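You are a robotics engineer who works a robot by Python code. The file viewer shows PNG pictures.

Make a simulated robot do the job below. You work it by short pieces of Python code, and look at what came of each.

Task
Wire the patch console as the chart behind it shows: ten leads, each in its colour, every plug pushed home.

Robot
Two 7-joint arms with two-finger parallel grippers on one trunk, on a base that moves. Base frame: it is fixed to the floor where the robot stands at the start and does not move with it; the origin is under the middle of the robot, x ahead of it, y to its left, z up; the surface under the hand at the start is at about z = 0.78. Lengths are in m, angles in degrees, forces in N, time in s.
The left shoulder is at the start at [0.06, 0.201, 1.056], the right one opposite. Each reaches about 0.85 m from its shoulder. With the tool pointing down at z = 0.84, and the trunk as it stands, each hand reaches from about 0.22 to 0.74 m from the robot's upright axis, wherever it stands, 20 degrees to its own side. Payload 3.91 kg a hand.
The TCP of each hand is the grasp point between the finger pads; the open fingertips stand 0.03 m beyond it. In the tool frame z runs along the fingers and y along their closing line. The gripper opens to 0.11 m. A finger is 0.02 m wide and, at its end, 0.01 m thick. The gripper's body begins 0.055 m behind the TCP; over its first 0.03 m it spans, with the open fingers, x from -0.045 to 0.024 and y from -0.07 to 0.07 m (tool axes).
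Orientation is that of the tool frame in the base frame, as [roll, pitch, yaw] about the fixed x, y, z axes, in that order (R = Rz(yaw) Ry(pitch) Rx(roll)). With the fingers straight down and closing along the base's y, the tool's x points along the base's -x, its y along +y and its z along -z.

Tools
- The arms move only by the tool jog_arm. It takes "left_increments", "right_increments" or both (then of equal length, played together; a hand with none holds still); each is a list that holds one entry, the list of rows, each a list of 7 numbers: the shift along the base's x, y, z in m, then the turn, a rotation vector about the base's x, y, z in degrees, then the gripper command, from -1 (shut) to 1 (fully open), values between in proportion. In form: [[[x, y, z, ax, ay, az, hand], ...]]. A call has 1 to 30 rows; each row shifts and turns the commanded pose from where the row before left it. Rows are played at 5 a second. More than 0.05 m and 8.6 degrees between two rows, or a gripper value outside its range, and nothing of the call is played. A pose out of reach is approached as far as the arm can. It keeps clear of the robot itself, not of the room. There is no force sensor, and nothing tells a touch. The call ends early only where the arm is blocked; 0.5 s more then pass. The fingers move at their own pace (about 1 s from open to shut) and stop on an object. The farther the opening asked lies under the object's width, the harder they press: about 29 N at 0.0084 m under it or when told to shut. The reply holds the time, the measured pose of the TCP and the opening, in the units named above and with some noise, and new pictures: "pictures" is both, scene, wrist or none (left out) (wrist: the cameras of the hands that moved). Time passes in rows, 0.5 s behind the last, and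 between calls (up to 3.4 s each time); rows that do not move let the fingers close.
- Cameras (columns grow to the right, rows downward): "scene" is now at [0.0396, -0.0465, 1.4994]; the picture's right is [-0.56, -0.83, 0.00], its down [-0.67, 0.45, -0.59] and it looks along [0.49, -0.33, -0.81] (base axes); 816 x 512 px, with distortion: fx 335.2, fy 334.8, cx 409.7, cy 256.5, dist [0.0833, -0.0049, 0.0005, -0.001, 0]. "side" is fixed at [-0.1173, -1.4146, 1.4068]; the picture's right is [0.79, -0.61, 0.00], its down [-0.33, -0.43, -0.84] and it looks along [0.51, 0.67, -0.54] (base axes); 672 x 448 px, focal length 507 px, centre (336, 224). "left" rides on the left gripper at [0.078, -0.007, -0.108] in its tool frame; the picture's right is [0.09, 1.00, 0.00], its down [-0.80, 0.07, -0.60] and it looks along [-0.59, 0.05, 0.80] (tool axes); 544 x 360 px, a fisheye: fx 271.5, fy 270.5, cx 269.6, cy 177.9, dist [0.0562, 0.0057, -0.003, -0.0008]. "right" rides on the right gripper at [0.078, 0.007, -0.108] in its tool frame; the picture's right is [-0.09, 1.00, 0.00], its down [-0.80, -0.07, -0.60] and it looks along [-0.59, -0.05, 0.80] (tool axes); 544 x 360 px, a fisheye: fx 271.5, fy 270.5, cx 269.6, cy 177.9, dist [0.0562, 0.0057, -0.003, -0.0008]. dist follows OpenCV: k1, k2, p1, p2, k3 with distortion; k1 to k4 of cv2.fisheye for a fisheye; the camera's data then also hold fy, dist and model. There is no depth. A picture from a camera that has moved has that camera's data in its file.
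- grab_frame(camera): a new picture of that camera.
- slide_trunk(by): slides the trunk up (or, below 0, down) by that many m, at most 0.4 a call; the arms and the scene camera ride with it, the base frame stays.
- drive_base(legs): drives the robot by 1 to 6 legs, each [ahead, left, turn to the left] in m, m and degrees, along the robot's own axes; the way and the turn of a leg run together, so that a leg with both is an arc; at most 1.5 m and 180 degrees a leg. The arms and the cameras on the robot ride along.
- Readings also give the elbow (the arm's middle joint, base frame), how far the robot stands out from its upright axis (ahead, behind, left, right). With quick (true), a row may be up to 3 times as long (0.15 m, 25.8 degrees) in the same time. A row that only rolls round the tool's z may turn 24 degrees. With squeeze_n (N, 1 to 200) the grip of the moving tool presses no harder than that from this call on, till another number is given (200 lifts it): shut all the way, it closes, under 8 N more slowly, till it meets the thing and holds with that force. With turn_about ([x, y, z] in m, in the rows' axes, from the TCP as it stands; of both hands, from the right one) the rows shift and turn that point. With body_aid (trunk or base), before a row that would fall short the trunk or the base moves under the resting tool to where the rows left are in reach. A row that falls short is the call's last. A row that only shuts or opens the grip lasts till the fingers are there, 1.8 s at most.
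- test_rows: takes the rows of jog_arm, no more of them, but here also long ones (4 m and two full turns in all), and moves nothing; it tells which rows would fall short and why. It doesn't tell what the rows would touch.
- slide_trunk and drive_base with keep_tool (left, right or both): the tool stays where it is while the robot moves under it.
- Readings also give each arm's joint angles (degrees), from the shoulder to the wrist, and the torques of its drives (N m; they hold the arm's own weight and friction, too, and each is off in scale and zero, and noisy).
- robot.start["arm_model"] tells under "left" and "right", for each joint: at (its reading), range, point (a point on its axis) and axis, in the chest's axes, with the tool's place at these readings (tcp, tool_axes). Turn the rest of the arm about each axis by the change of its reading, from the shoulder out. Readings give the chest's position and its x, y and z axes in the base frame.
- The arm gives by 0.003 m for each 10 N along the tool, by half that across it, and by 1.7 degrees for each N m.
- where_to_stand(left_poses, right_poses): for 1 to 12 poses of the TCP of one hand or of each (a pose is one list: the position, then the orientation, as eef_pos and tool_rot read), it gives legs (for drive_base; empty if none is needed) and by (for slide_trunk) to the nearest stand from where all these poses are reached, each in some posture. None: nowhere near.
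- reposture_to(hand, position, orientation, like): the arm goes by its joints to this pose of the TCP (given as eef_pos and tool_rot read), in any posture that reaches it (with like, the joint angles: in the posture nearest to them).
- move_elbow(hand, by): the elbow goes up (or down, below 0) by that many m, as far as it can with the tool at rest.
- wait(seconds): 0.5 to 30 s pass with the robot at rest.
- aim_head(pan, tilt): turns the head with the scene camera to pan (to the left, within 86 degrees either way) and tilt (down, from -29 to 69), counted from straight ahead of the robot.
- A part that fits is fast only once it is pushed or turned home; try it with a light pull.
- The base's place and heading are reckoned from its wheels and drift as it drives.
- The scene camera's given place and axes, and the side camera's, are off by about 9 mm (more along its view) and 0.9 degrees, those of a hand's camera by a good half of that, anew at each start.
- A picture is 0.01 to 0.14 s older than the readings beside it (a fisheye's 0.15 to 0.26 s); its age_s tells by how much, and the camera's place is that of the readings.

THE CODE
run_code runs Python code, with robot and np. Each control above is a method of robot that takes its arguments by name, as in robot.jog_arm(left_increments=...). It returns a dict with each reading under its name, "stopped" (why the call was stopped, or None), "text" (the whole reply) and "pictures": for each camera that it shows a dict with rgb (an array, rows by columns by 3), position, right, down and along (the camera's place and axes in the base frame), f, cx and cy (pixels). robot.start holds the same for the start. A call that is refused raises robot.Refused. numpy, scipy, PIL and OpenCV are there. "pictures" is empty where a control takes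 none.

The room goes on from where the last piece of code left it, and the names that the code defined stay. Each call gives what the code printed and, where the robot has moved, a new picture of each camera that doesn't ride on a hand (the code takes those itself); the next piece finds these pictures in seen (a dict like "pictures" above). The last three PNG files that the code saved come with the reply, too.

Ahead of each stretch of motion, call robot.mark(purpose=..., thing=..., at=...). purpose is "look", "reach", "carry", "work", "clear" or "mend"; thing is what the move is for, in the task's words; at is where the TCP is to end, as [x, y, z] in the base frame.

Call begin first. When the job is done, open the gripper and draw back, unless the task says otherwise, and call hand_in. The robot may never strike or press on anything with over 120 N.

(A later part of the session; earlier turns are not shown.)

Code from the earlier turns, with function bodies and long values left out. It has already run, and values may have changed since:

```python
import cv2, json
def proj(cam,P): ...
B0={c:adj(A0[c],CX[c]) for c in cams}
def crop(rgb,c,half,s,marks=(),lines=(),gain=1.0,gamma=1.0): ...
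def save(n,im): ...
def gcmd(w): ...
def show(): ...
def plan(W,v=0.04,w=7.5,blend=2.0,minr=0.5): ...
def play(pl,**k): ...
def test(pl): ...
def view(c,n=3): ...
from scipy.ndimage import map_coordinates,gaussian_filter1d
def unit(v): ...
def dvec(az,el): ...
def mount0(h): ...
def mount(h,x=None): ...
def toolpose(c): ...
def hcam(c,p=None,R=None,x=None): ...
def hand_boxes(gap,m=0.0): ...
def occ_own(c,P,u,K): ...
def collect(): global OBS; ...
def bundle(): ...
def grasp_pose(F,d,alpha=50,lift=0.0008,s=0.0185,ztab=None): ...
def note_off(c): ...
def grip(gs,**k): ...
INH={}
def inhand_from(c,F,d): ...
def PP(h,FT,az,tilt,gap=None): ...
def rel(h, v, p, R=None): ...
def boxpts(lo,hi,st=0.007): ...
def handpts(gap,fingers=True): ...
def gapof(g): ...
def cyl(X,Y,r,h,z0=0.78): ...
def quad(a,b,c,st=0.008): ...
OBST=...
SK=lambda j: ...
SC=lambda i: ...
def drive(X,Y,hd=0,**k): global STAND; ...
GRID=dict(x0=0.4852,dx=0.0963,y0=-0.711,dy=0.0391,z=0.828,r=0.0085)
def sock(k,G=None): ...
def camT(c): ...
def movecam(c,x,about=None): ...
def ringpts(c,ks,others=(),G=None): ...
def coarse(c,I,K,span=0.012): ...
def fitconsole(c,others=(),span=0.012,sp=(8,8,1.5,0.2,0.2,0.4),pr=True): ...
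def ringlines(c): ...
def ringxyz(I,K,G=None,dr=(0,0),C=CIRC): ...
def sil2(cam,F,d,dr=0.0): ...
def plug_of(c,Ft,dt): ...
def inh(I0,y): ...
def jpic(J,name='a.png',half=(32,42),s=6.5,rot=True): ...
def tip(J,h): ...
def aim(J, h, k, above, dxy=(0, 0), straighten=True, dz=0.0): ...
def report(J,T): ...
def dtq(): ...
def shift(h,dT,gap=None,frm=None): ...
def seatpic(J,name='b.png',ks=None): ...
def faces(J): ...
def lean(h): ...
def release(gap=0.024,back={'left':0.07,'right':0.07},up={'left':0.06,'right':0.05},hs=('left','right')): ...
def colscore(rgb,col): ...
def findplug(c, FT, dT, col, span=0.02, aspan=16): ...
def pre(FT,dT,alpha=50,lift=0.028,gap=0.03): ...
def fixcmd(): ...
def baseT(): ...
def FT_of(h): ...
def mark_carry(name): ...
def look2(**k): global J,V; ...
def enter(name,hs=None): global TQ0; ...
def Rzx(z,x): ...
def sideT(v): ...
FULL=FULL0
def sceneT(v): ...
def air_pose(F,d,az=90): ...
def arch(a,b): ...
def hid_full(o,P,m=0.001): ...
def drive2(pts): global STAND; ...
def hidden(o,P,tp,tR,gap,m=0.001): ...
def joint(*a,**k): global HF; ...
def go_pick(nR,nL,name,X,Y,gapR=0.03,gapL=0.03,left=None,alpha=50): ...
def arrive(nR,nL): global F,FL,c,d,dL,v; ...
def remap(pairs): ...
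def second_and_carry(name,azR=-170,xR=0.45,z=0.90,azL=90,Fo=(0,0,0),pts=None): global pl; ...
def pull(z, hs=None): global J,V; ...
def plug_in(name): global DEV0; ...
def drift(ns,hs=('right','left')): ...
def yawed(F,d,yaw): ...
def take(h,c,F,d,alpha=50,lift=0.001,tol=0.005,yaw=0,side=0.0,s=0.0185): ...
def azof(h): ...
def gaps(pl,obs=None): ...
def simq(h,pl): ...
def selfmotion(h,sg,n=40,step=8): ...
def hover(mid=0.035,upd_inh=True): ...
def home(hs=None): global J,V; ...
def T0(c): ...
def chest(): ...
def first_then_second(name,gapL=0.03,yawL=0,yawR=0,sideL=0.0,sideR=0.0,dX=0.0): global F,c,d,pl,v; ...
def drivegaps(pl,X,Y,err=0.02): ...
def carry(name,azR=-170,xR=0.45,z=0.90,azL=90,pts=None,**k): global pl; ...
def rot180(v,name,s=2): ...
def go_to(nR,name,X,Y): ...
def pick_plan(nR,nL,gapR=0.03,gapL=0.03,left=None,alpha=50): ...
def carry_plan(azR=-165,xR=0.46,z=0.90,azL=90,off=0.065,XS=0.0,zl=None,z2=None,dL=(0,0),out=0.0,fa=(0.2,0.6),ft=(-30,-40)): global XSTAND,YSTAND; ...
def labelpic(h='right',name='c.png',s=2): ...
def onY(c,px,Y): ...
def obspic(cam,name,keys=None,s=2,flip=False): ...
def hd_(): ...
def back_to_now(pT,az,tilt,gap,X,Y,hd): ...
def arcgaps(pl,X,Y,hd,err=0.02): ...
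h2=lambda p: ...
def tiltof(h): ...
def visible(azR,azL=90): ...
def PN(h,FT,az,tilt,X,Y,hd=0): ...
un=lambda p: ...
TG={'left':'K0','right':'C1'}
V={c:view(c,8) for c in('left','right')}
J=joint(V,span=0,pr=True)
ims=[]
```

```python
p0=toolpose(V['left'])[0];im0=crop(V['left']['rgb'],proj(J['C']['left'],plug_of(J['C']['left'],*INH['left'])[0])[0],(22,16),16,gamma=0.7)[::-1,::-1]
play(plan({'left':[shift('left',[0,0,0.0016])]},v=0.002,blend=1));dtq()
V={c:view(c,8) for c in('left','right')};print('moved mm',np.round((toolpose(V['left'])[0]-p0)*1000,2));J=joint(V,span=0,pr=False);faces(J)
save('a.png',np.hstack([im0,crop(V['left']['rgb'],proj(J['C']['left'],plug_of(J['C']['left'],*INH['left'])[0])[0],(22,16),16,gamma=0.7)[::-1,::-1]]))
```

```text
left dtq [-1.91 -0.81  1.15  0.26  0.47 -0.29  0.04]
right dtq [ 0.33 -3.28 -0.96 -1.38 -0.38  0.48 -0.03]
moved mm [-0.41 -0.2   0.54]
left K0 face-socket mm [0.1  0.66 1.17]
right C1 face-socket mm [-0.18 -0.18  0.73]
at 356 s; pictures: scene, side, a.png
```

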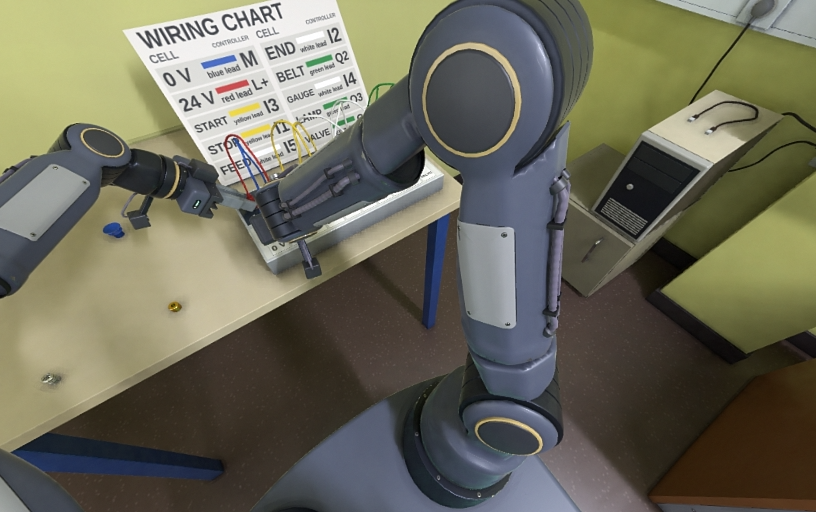

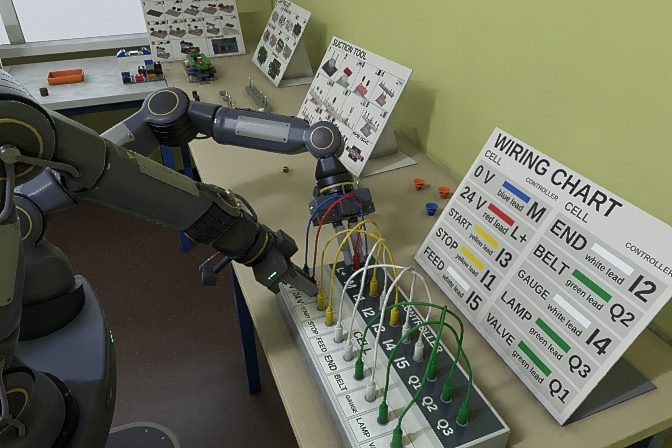

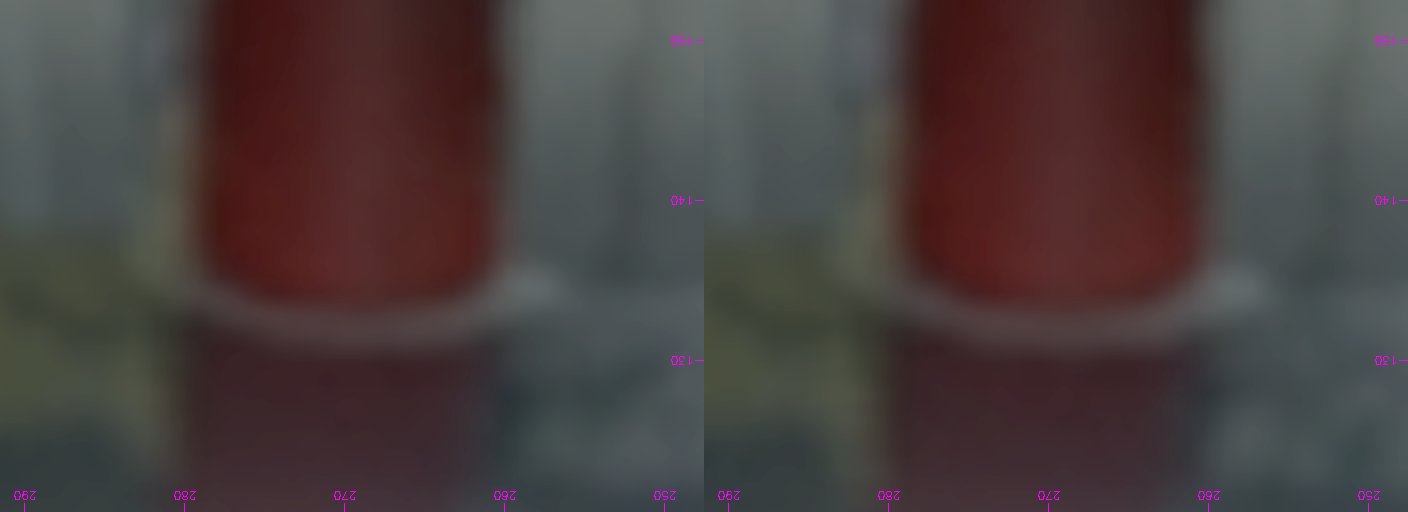

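```python
def sh(h,v_,g=None):
    a=shift(h,v_);return (a[0],a[1],None if g is None else gcmd(g))
grip_cmd={h:gcmd(0.022) for h in TG}
robot.mark(purpose='clear',thing='plugged red lead and the console',at=[float(a) for a in shift('right',lean('right')*0.10+[0,0,0.07])[0]])
grip(grip_cmd)
W={'left':[sh('left',lean('left')*0.025+[0,0,0.012],0.022),sh('left',lean('left')*0.065+[0,0,0.05],0.026),sh('left',lean('left')*0.15+[-0.04,0,0.10],0.10)],
   'right':[sh('right',lean('right')*0.025+[0,0,0.012],0.022),sh('right',lean('right')*0.06+[0,0,0.04],0.026),sh('right',lean('right')*0.10+[0,-0.035,0.07],0.10)]}
pl=plan(W,v=[0.015,0.03,0.03],blend=2,minr=[1.5,1.5,4]);t=test(pl);g=gaps(pl);print(simq('right',pl)[-1])
if 'every row' in t['text']:
    play(pl);FULL['K0']=FULL['C1']='red';OBST['a10']=arch('K0','C1');show()
    V={c:view(c,6) for c in('left','right')};rot180(V['left'],'b.png');rot180(V['right'],'c.png',3)
    s=view('side',6);save('a.png',crop(s['rgb'],(385,315),(125,133),4))
```

```text
10 rows: every row is in reach
{'hands': (0.0515, 0), 'l:console': (0.0062, 0), 'l:a9': (0.038, 0), 'r:console': (0.0077, 0), 'r:a6': (0.0181, 0), 'r:a8': (0.0324, 0), 'r:a9': (0.0179, 0)}
[-44.   4. -12. 127. -64.  40.  76.]
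left T [ 0.5401 -0.5433  0.9597] dev mm [-1.1 -2.8  0.8] deg [-0.25 -0.11  0.19] gap 0.0994 q [19.7, 47.2, 48.6, 59.6, -14.6, 78.5, -71.7]
right T [ 0.3644 -0.7796  0.932 ] dev mm [ 0.8 -0.6  0.4] deg [-0.16 -0.32  0.34] gap 0.0995 q [-43.7, 4.1, -11.3, 127.0, -64.8, 40.3, 76.3]
t 359.5 base T [-0.0475 -0.6525] -0.27 chest z 0.9146
at 360 s; pictures: scene, side, b.png, c.png, a.png
```

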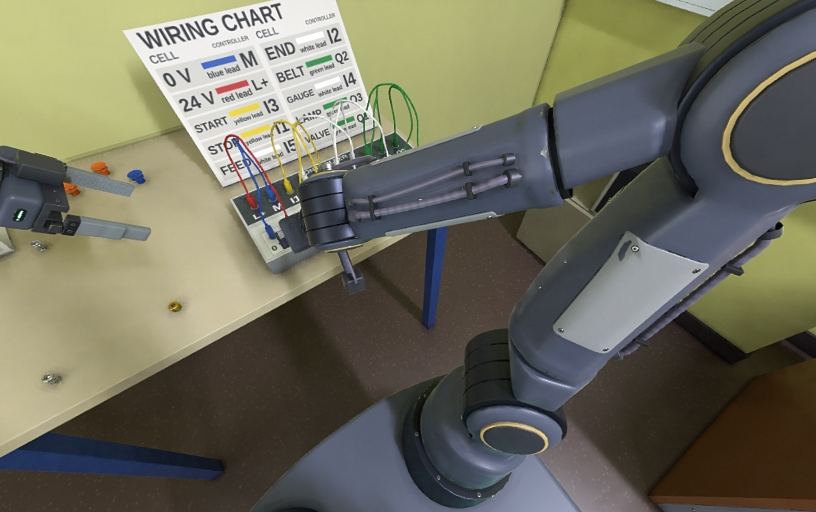

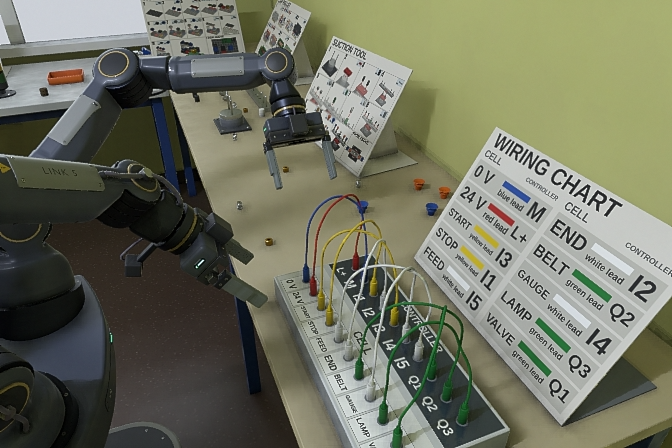

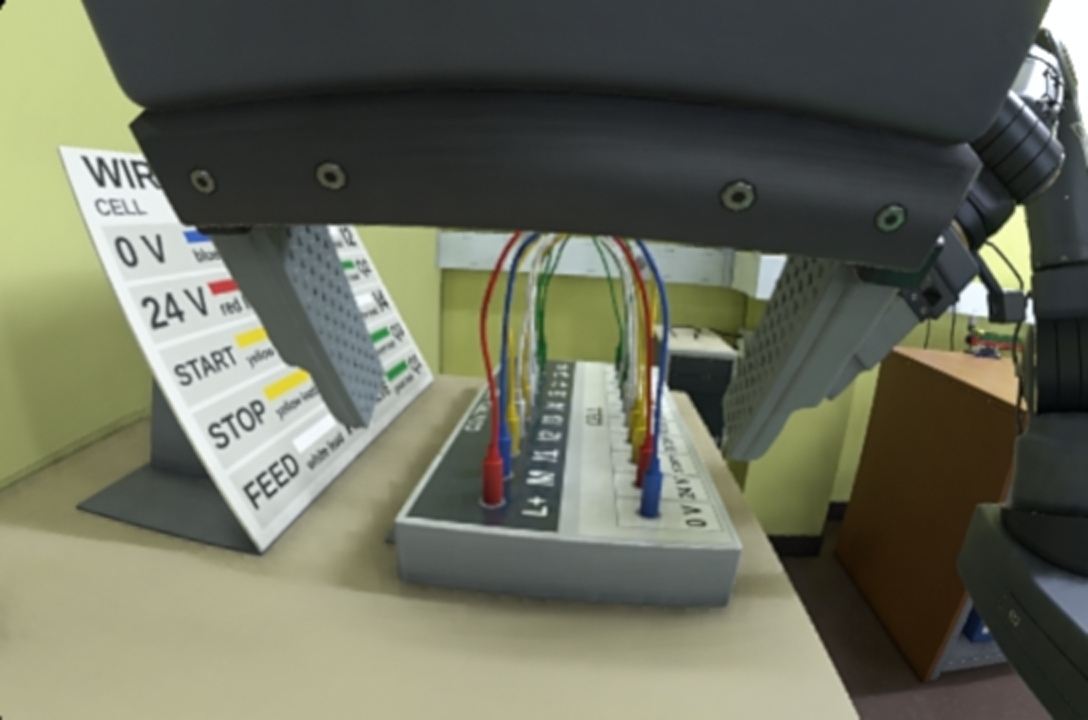

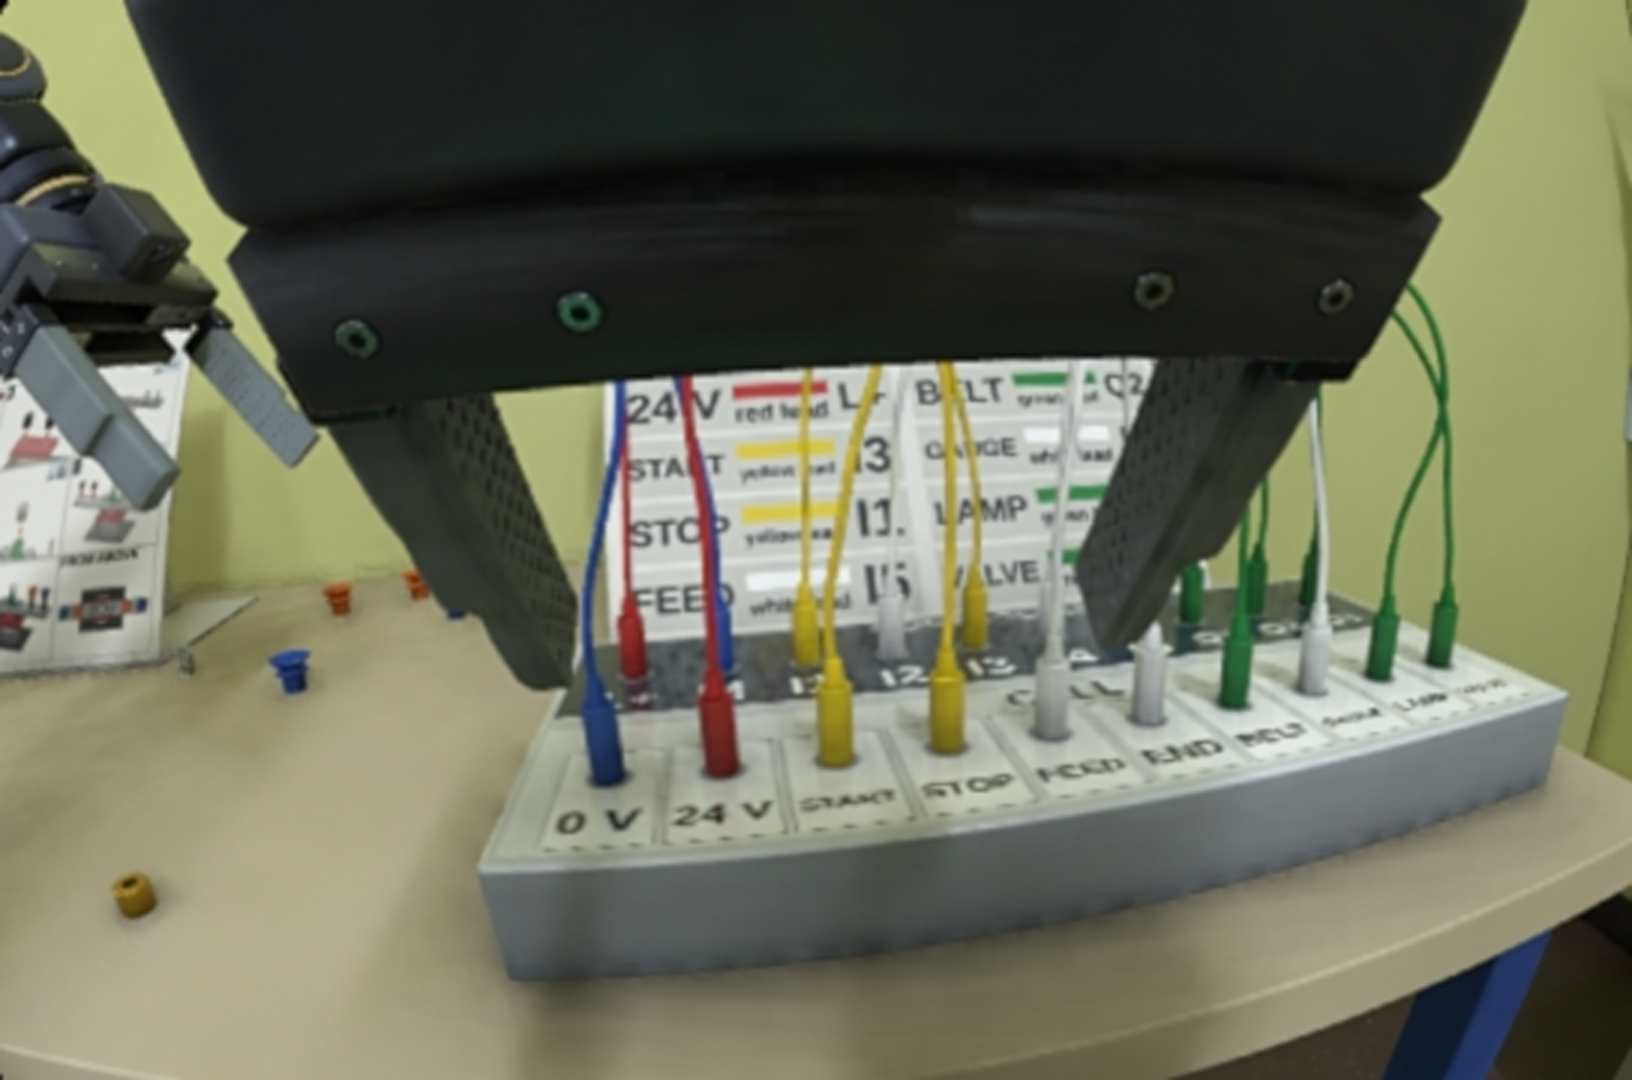

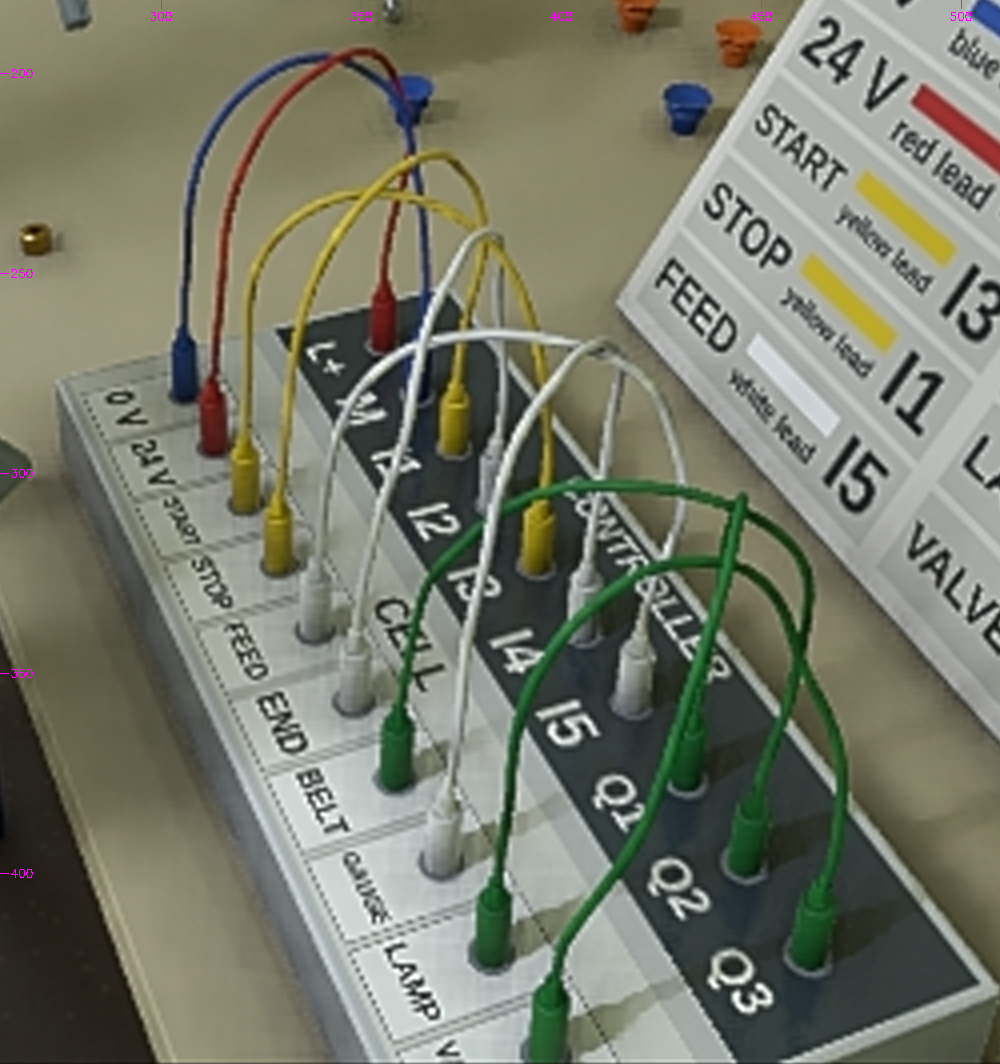

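```python
cr=camT(hcam(V['right']));rows=[]
for ks in([f'C{i}' for i in range(10)],[f'K{i}' for i in range(10)]):
    ims=[]
    for k in ks:
        u=proj(cr,sock(k)+[0,0,0.014])[0];ims.append(crop(V['right']['rgb'],u,(13,24),6,lines=[proj(cr,np.array([sock(k)+[0,y,z] for y in(-0.009,0.009)])) for z in(0,0.028)])[::-1,::-1])
    rows.append(np.hstack(ims))
save('a.png',np.vstack(rows))
s0=robot.start['pictures']['side']['rgb'] if 'side' in robot.start.get('pictures',{}) else B0['side']['rgb']
f=lambda im:cv2.resize(im[40:320,170:480],None,fx=2.6,fy=2.6,interpolation=cv2.INTER_CUBIC)
save('b.png',np.hstack([f(s0),f(s['rgb'])]))
```

```text
at 360 s; pictures: a.png, b.png
```

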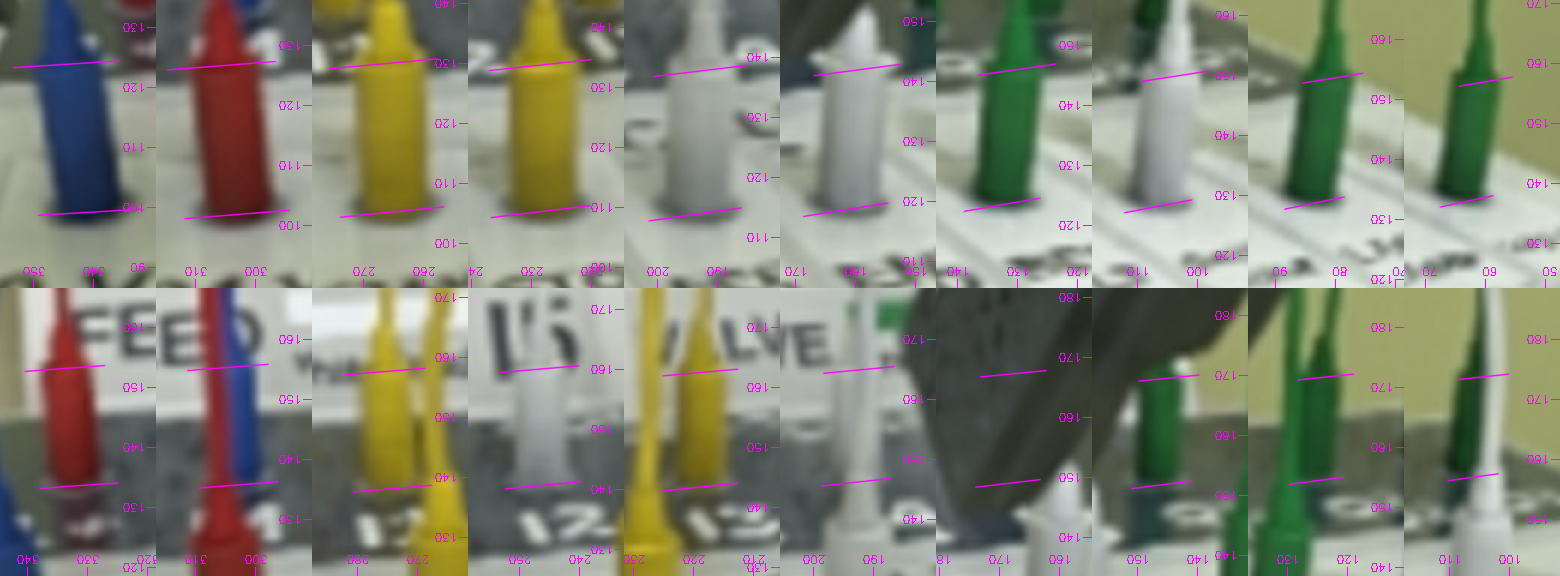

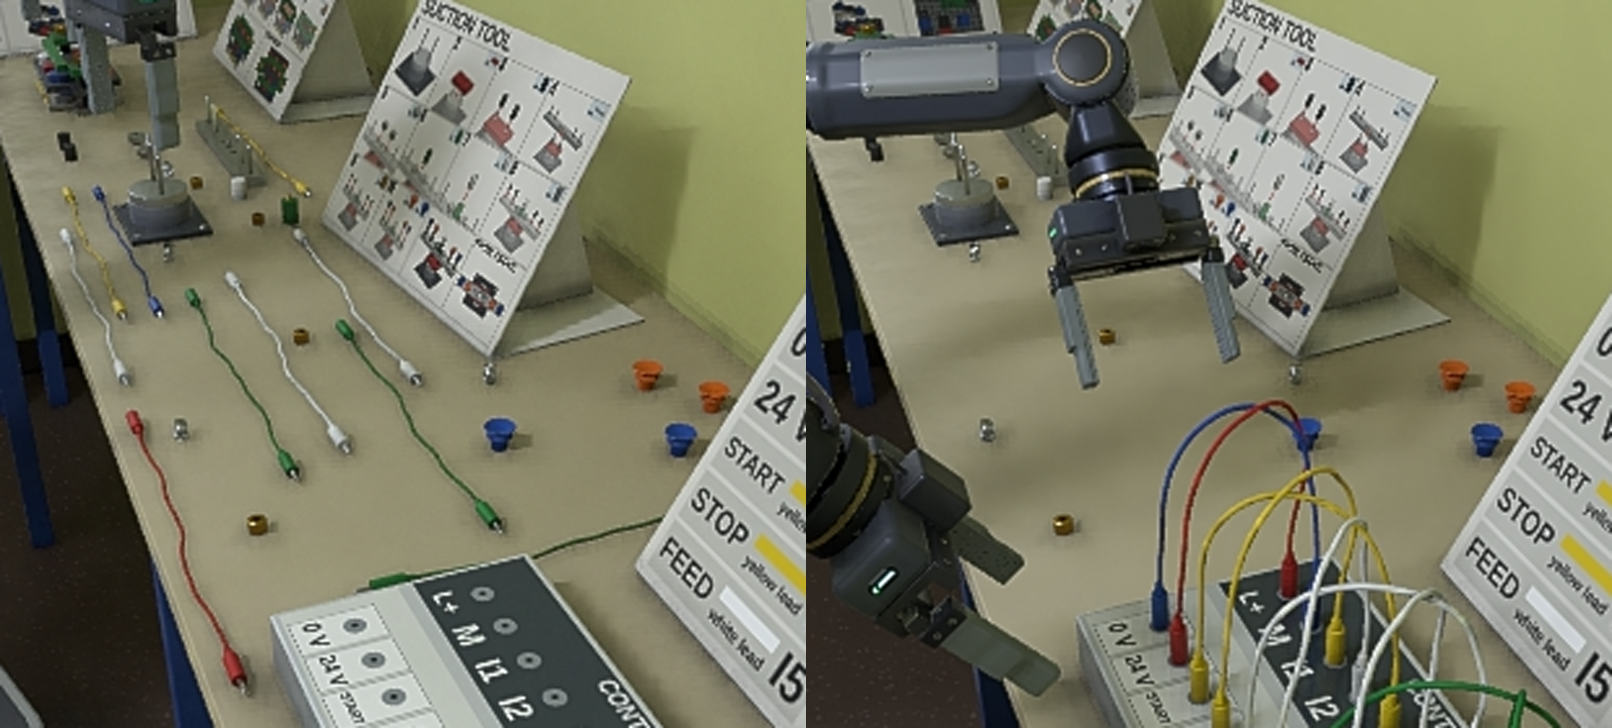

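Request:
hand_in()

```text
Handed in.
```

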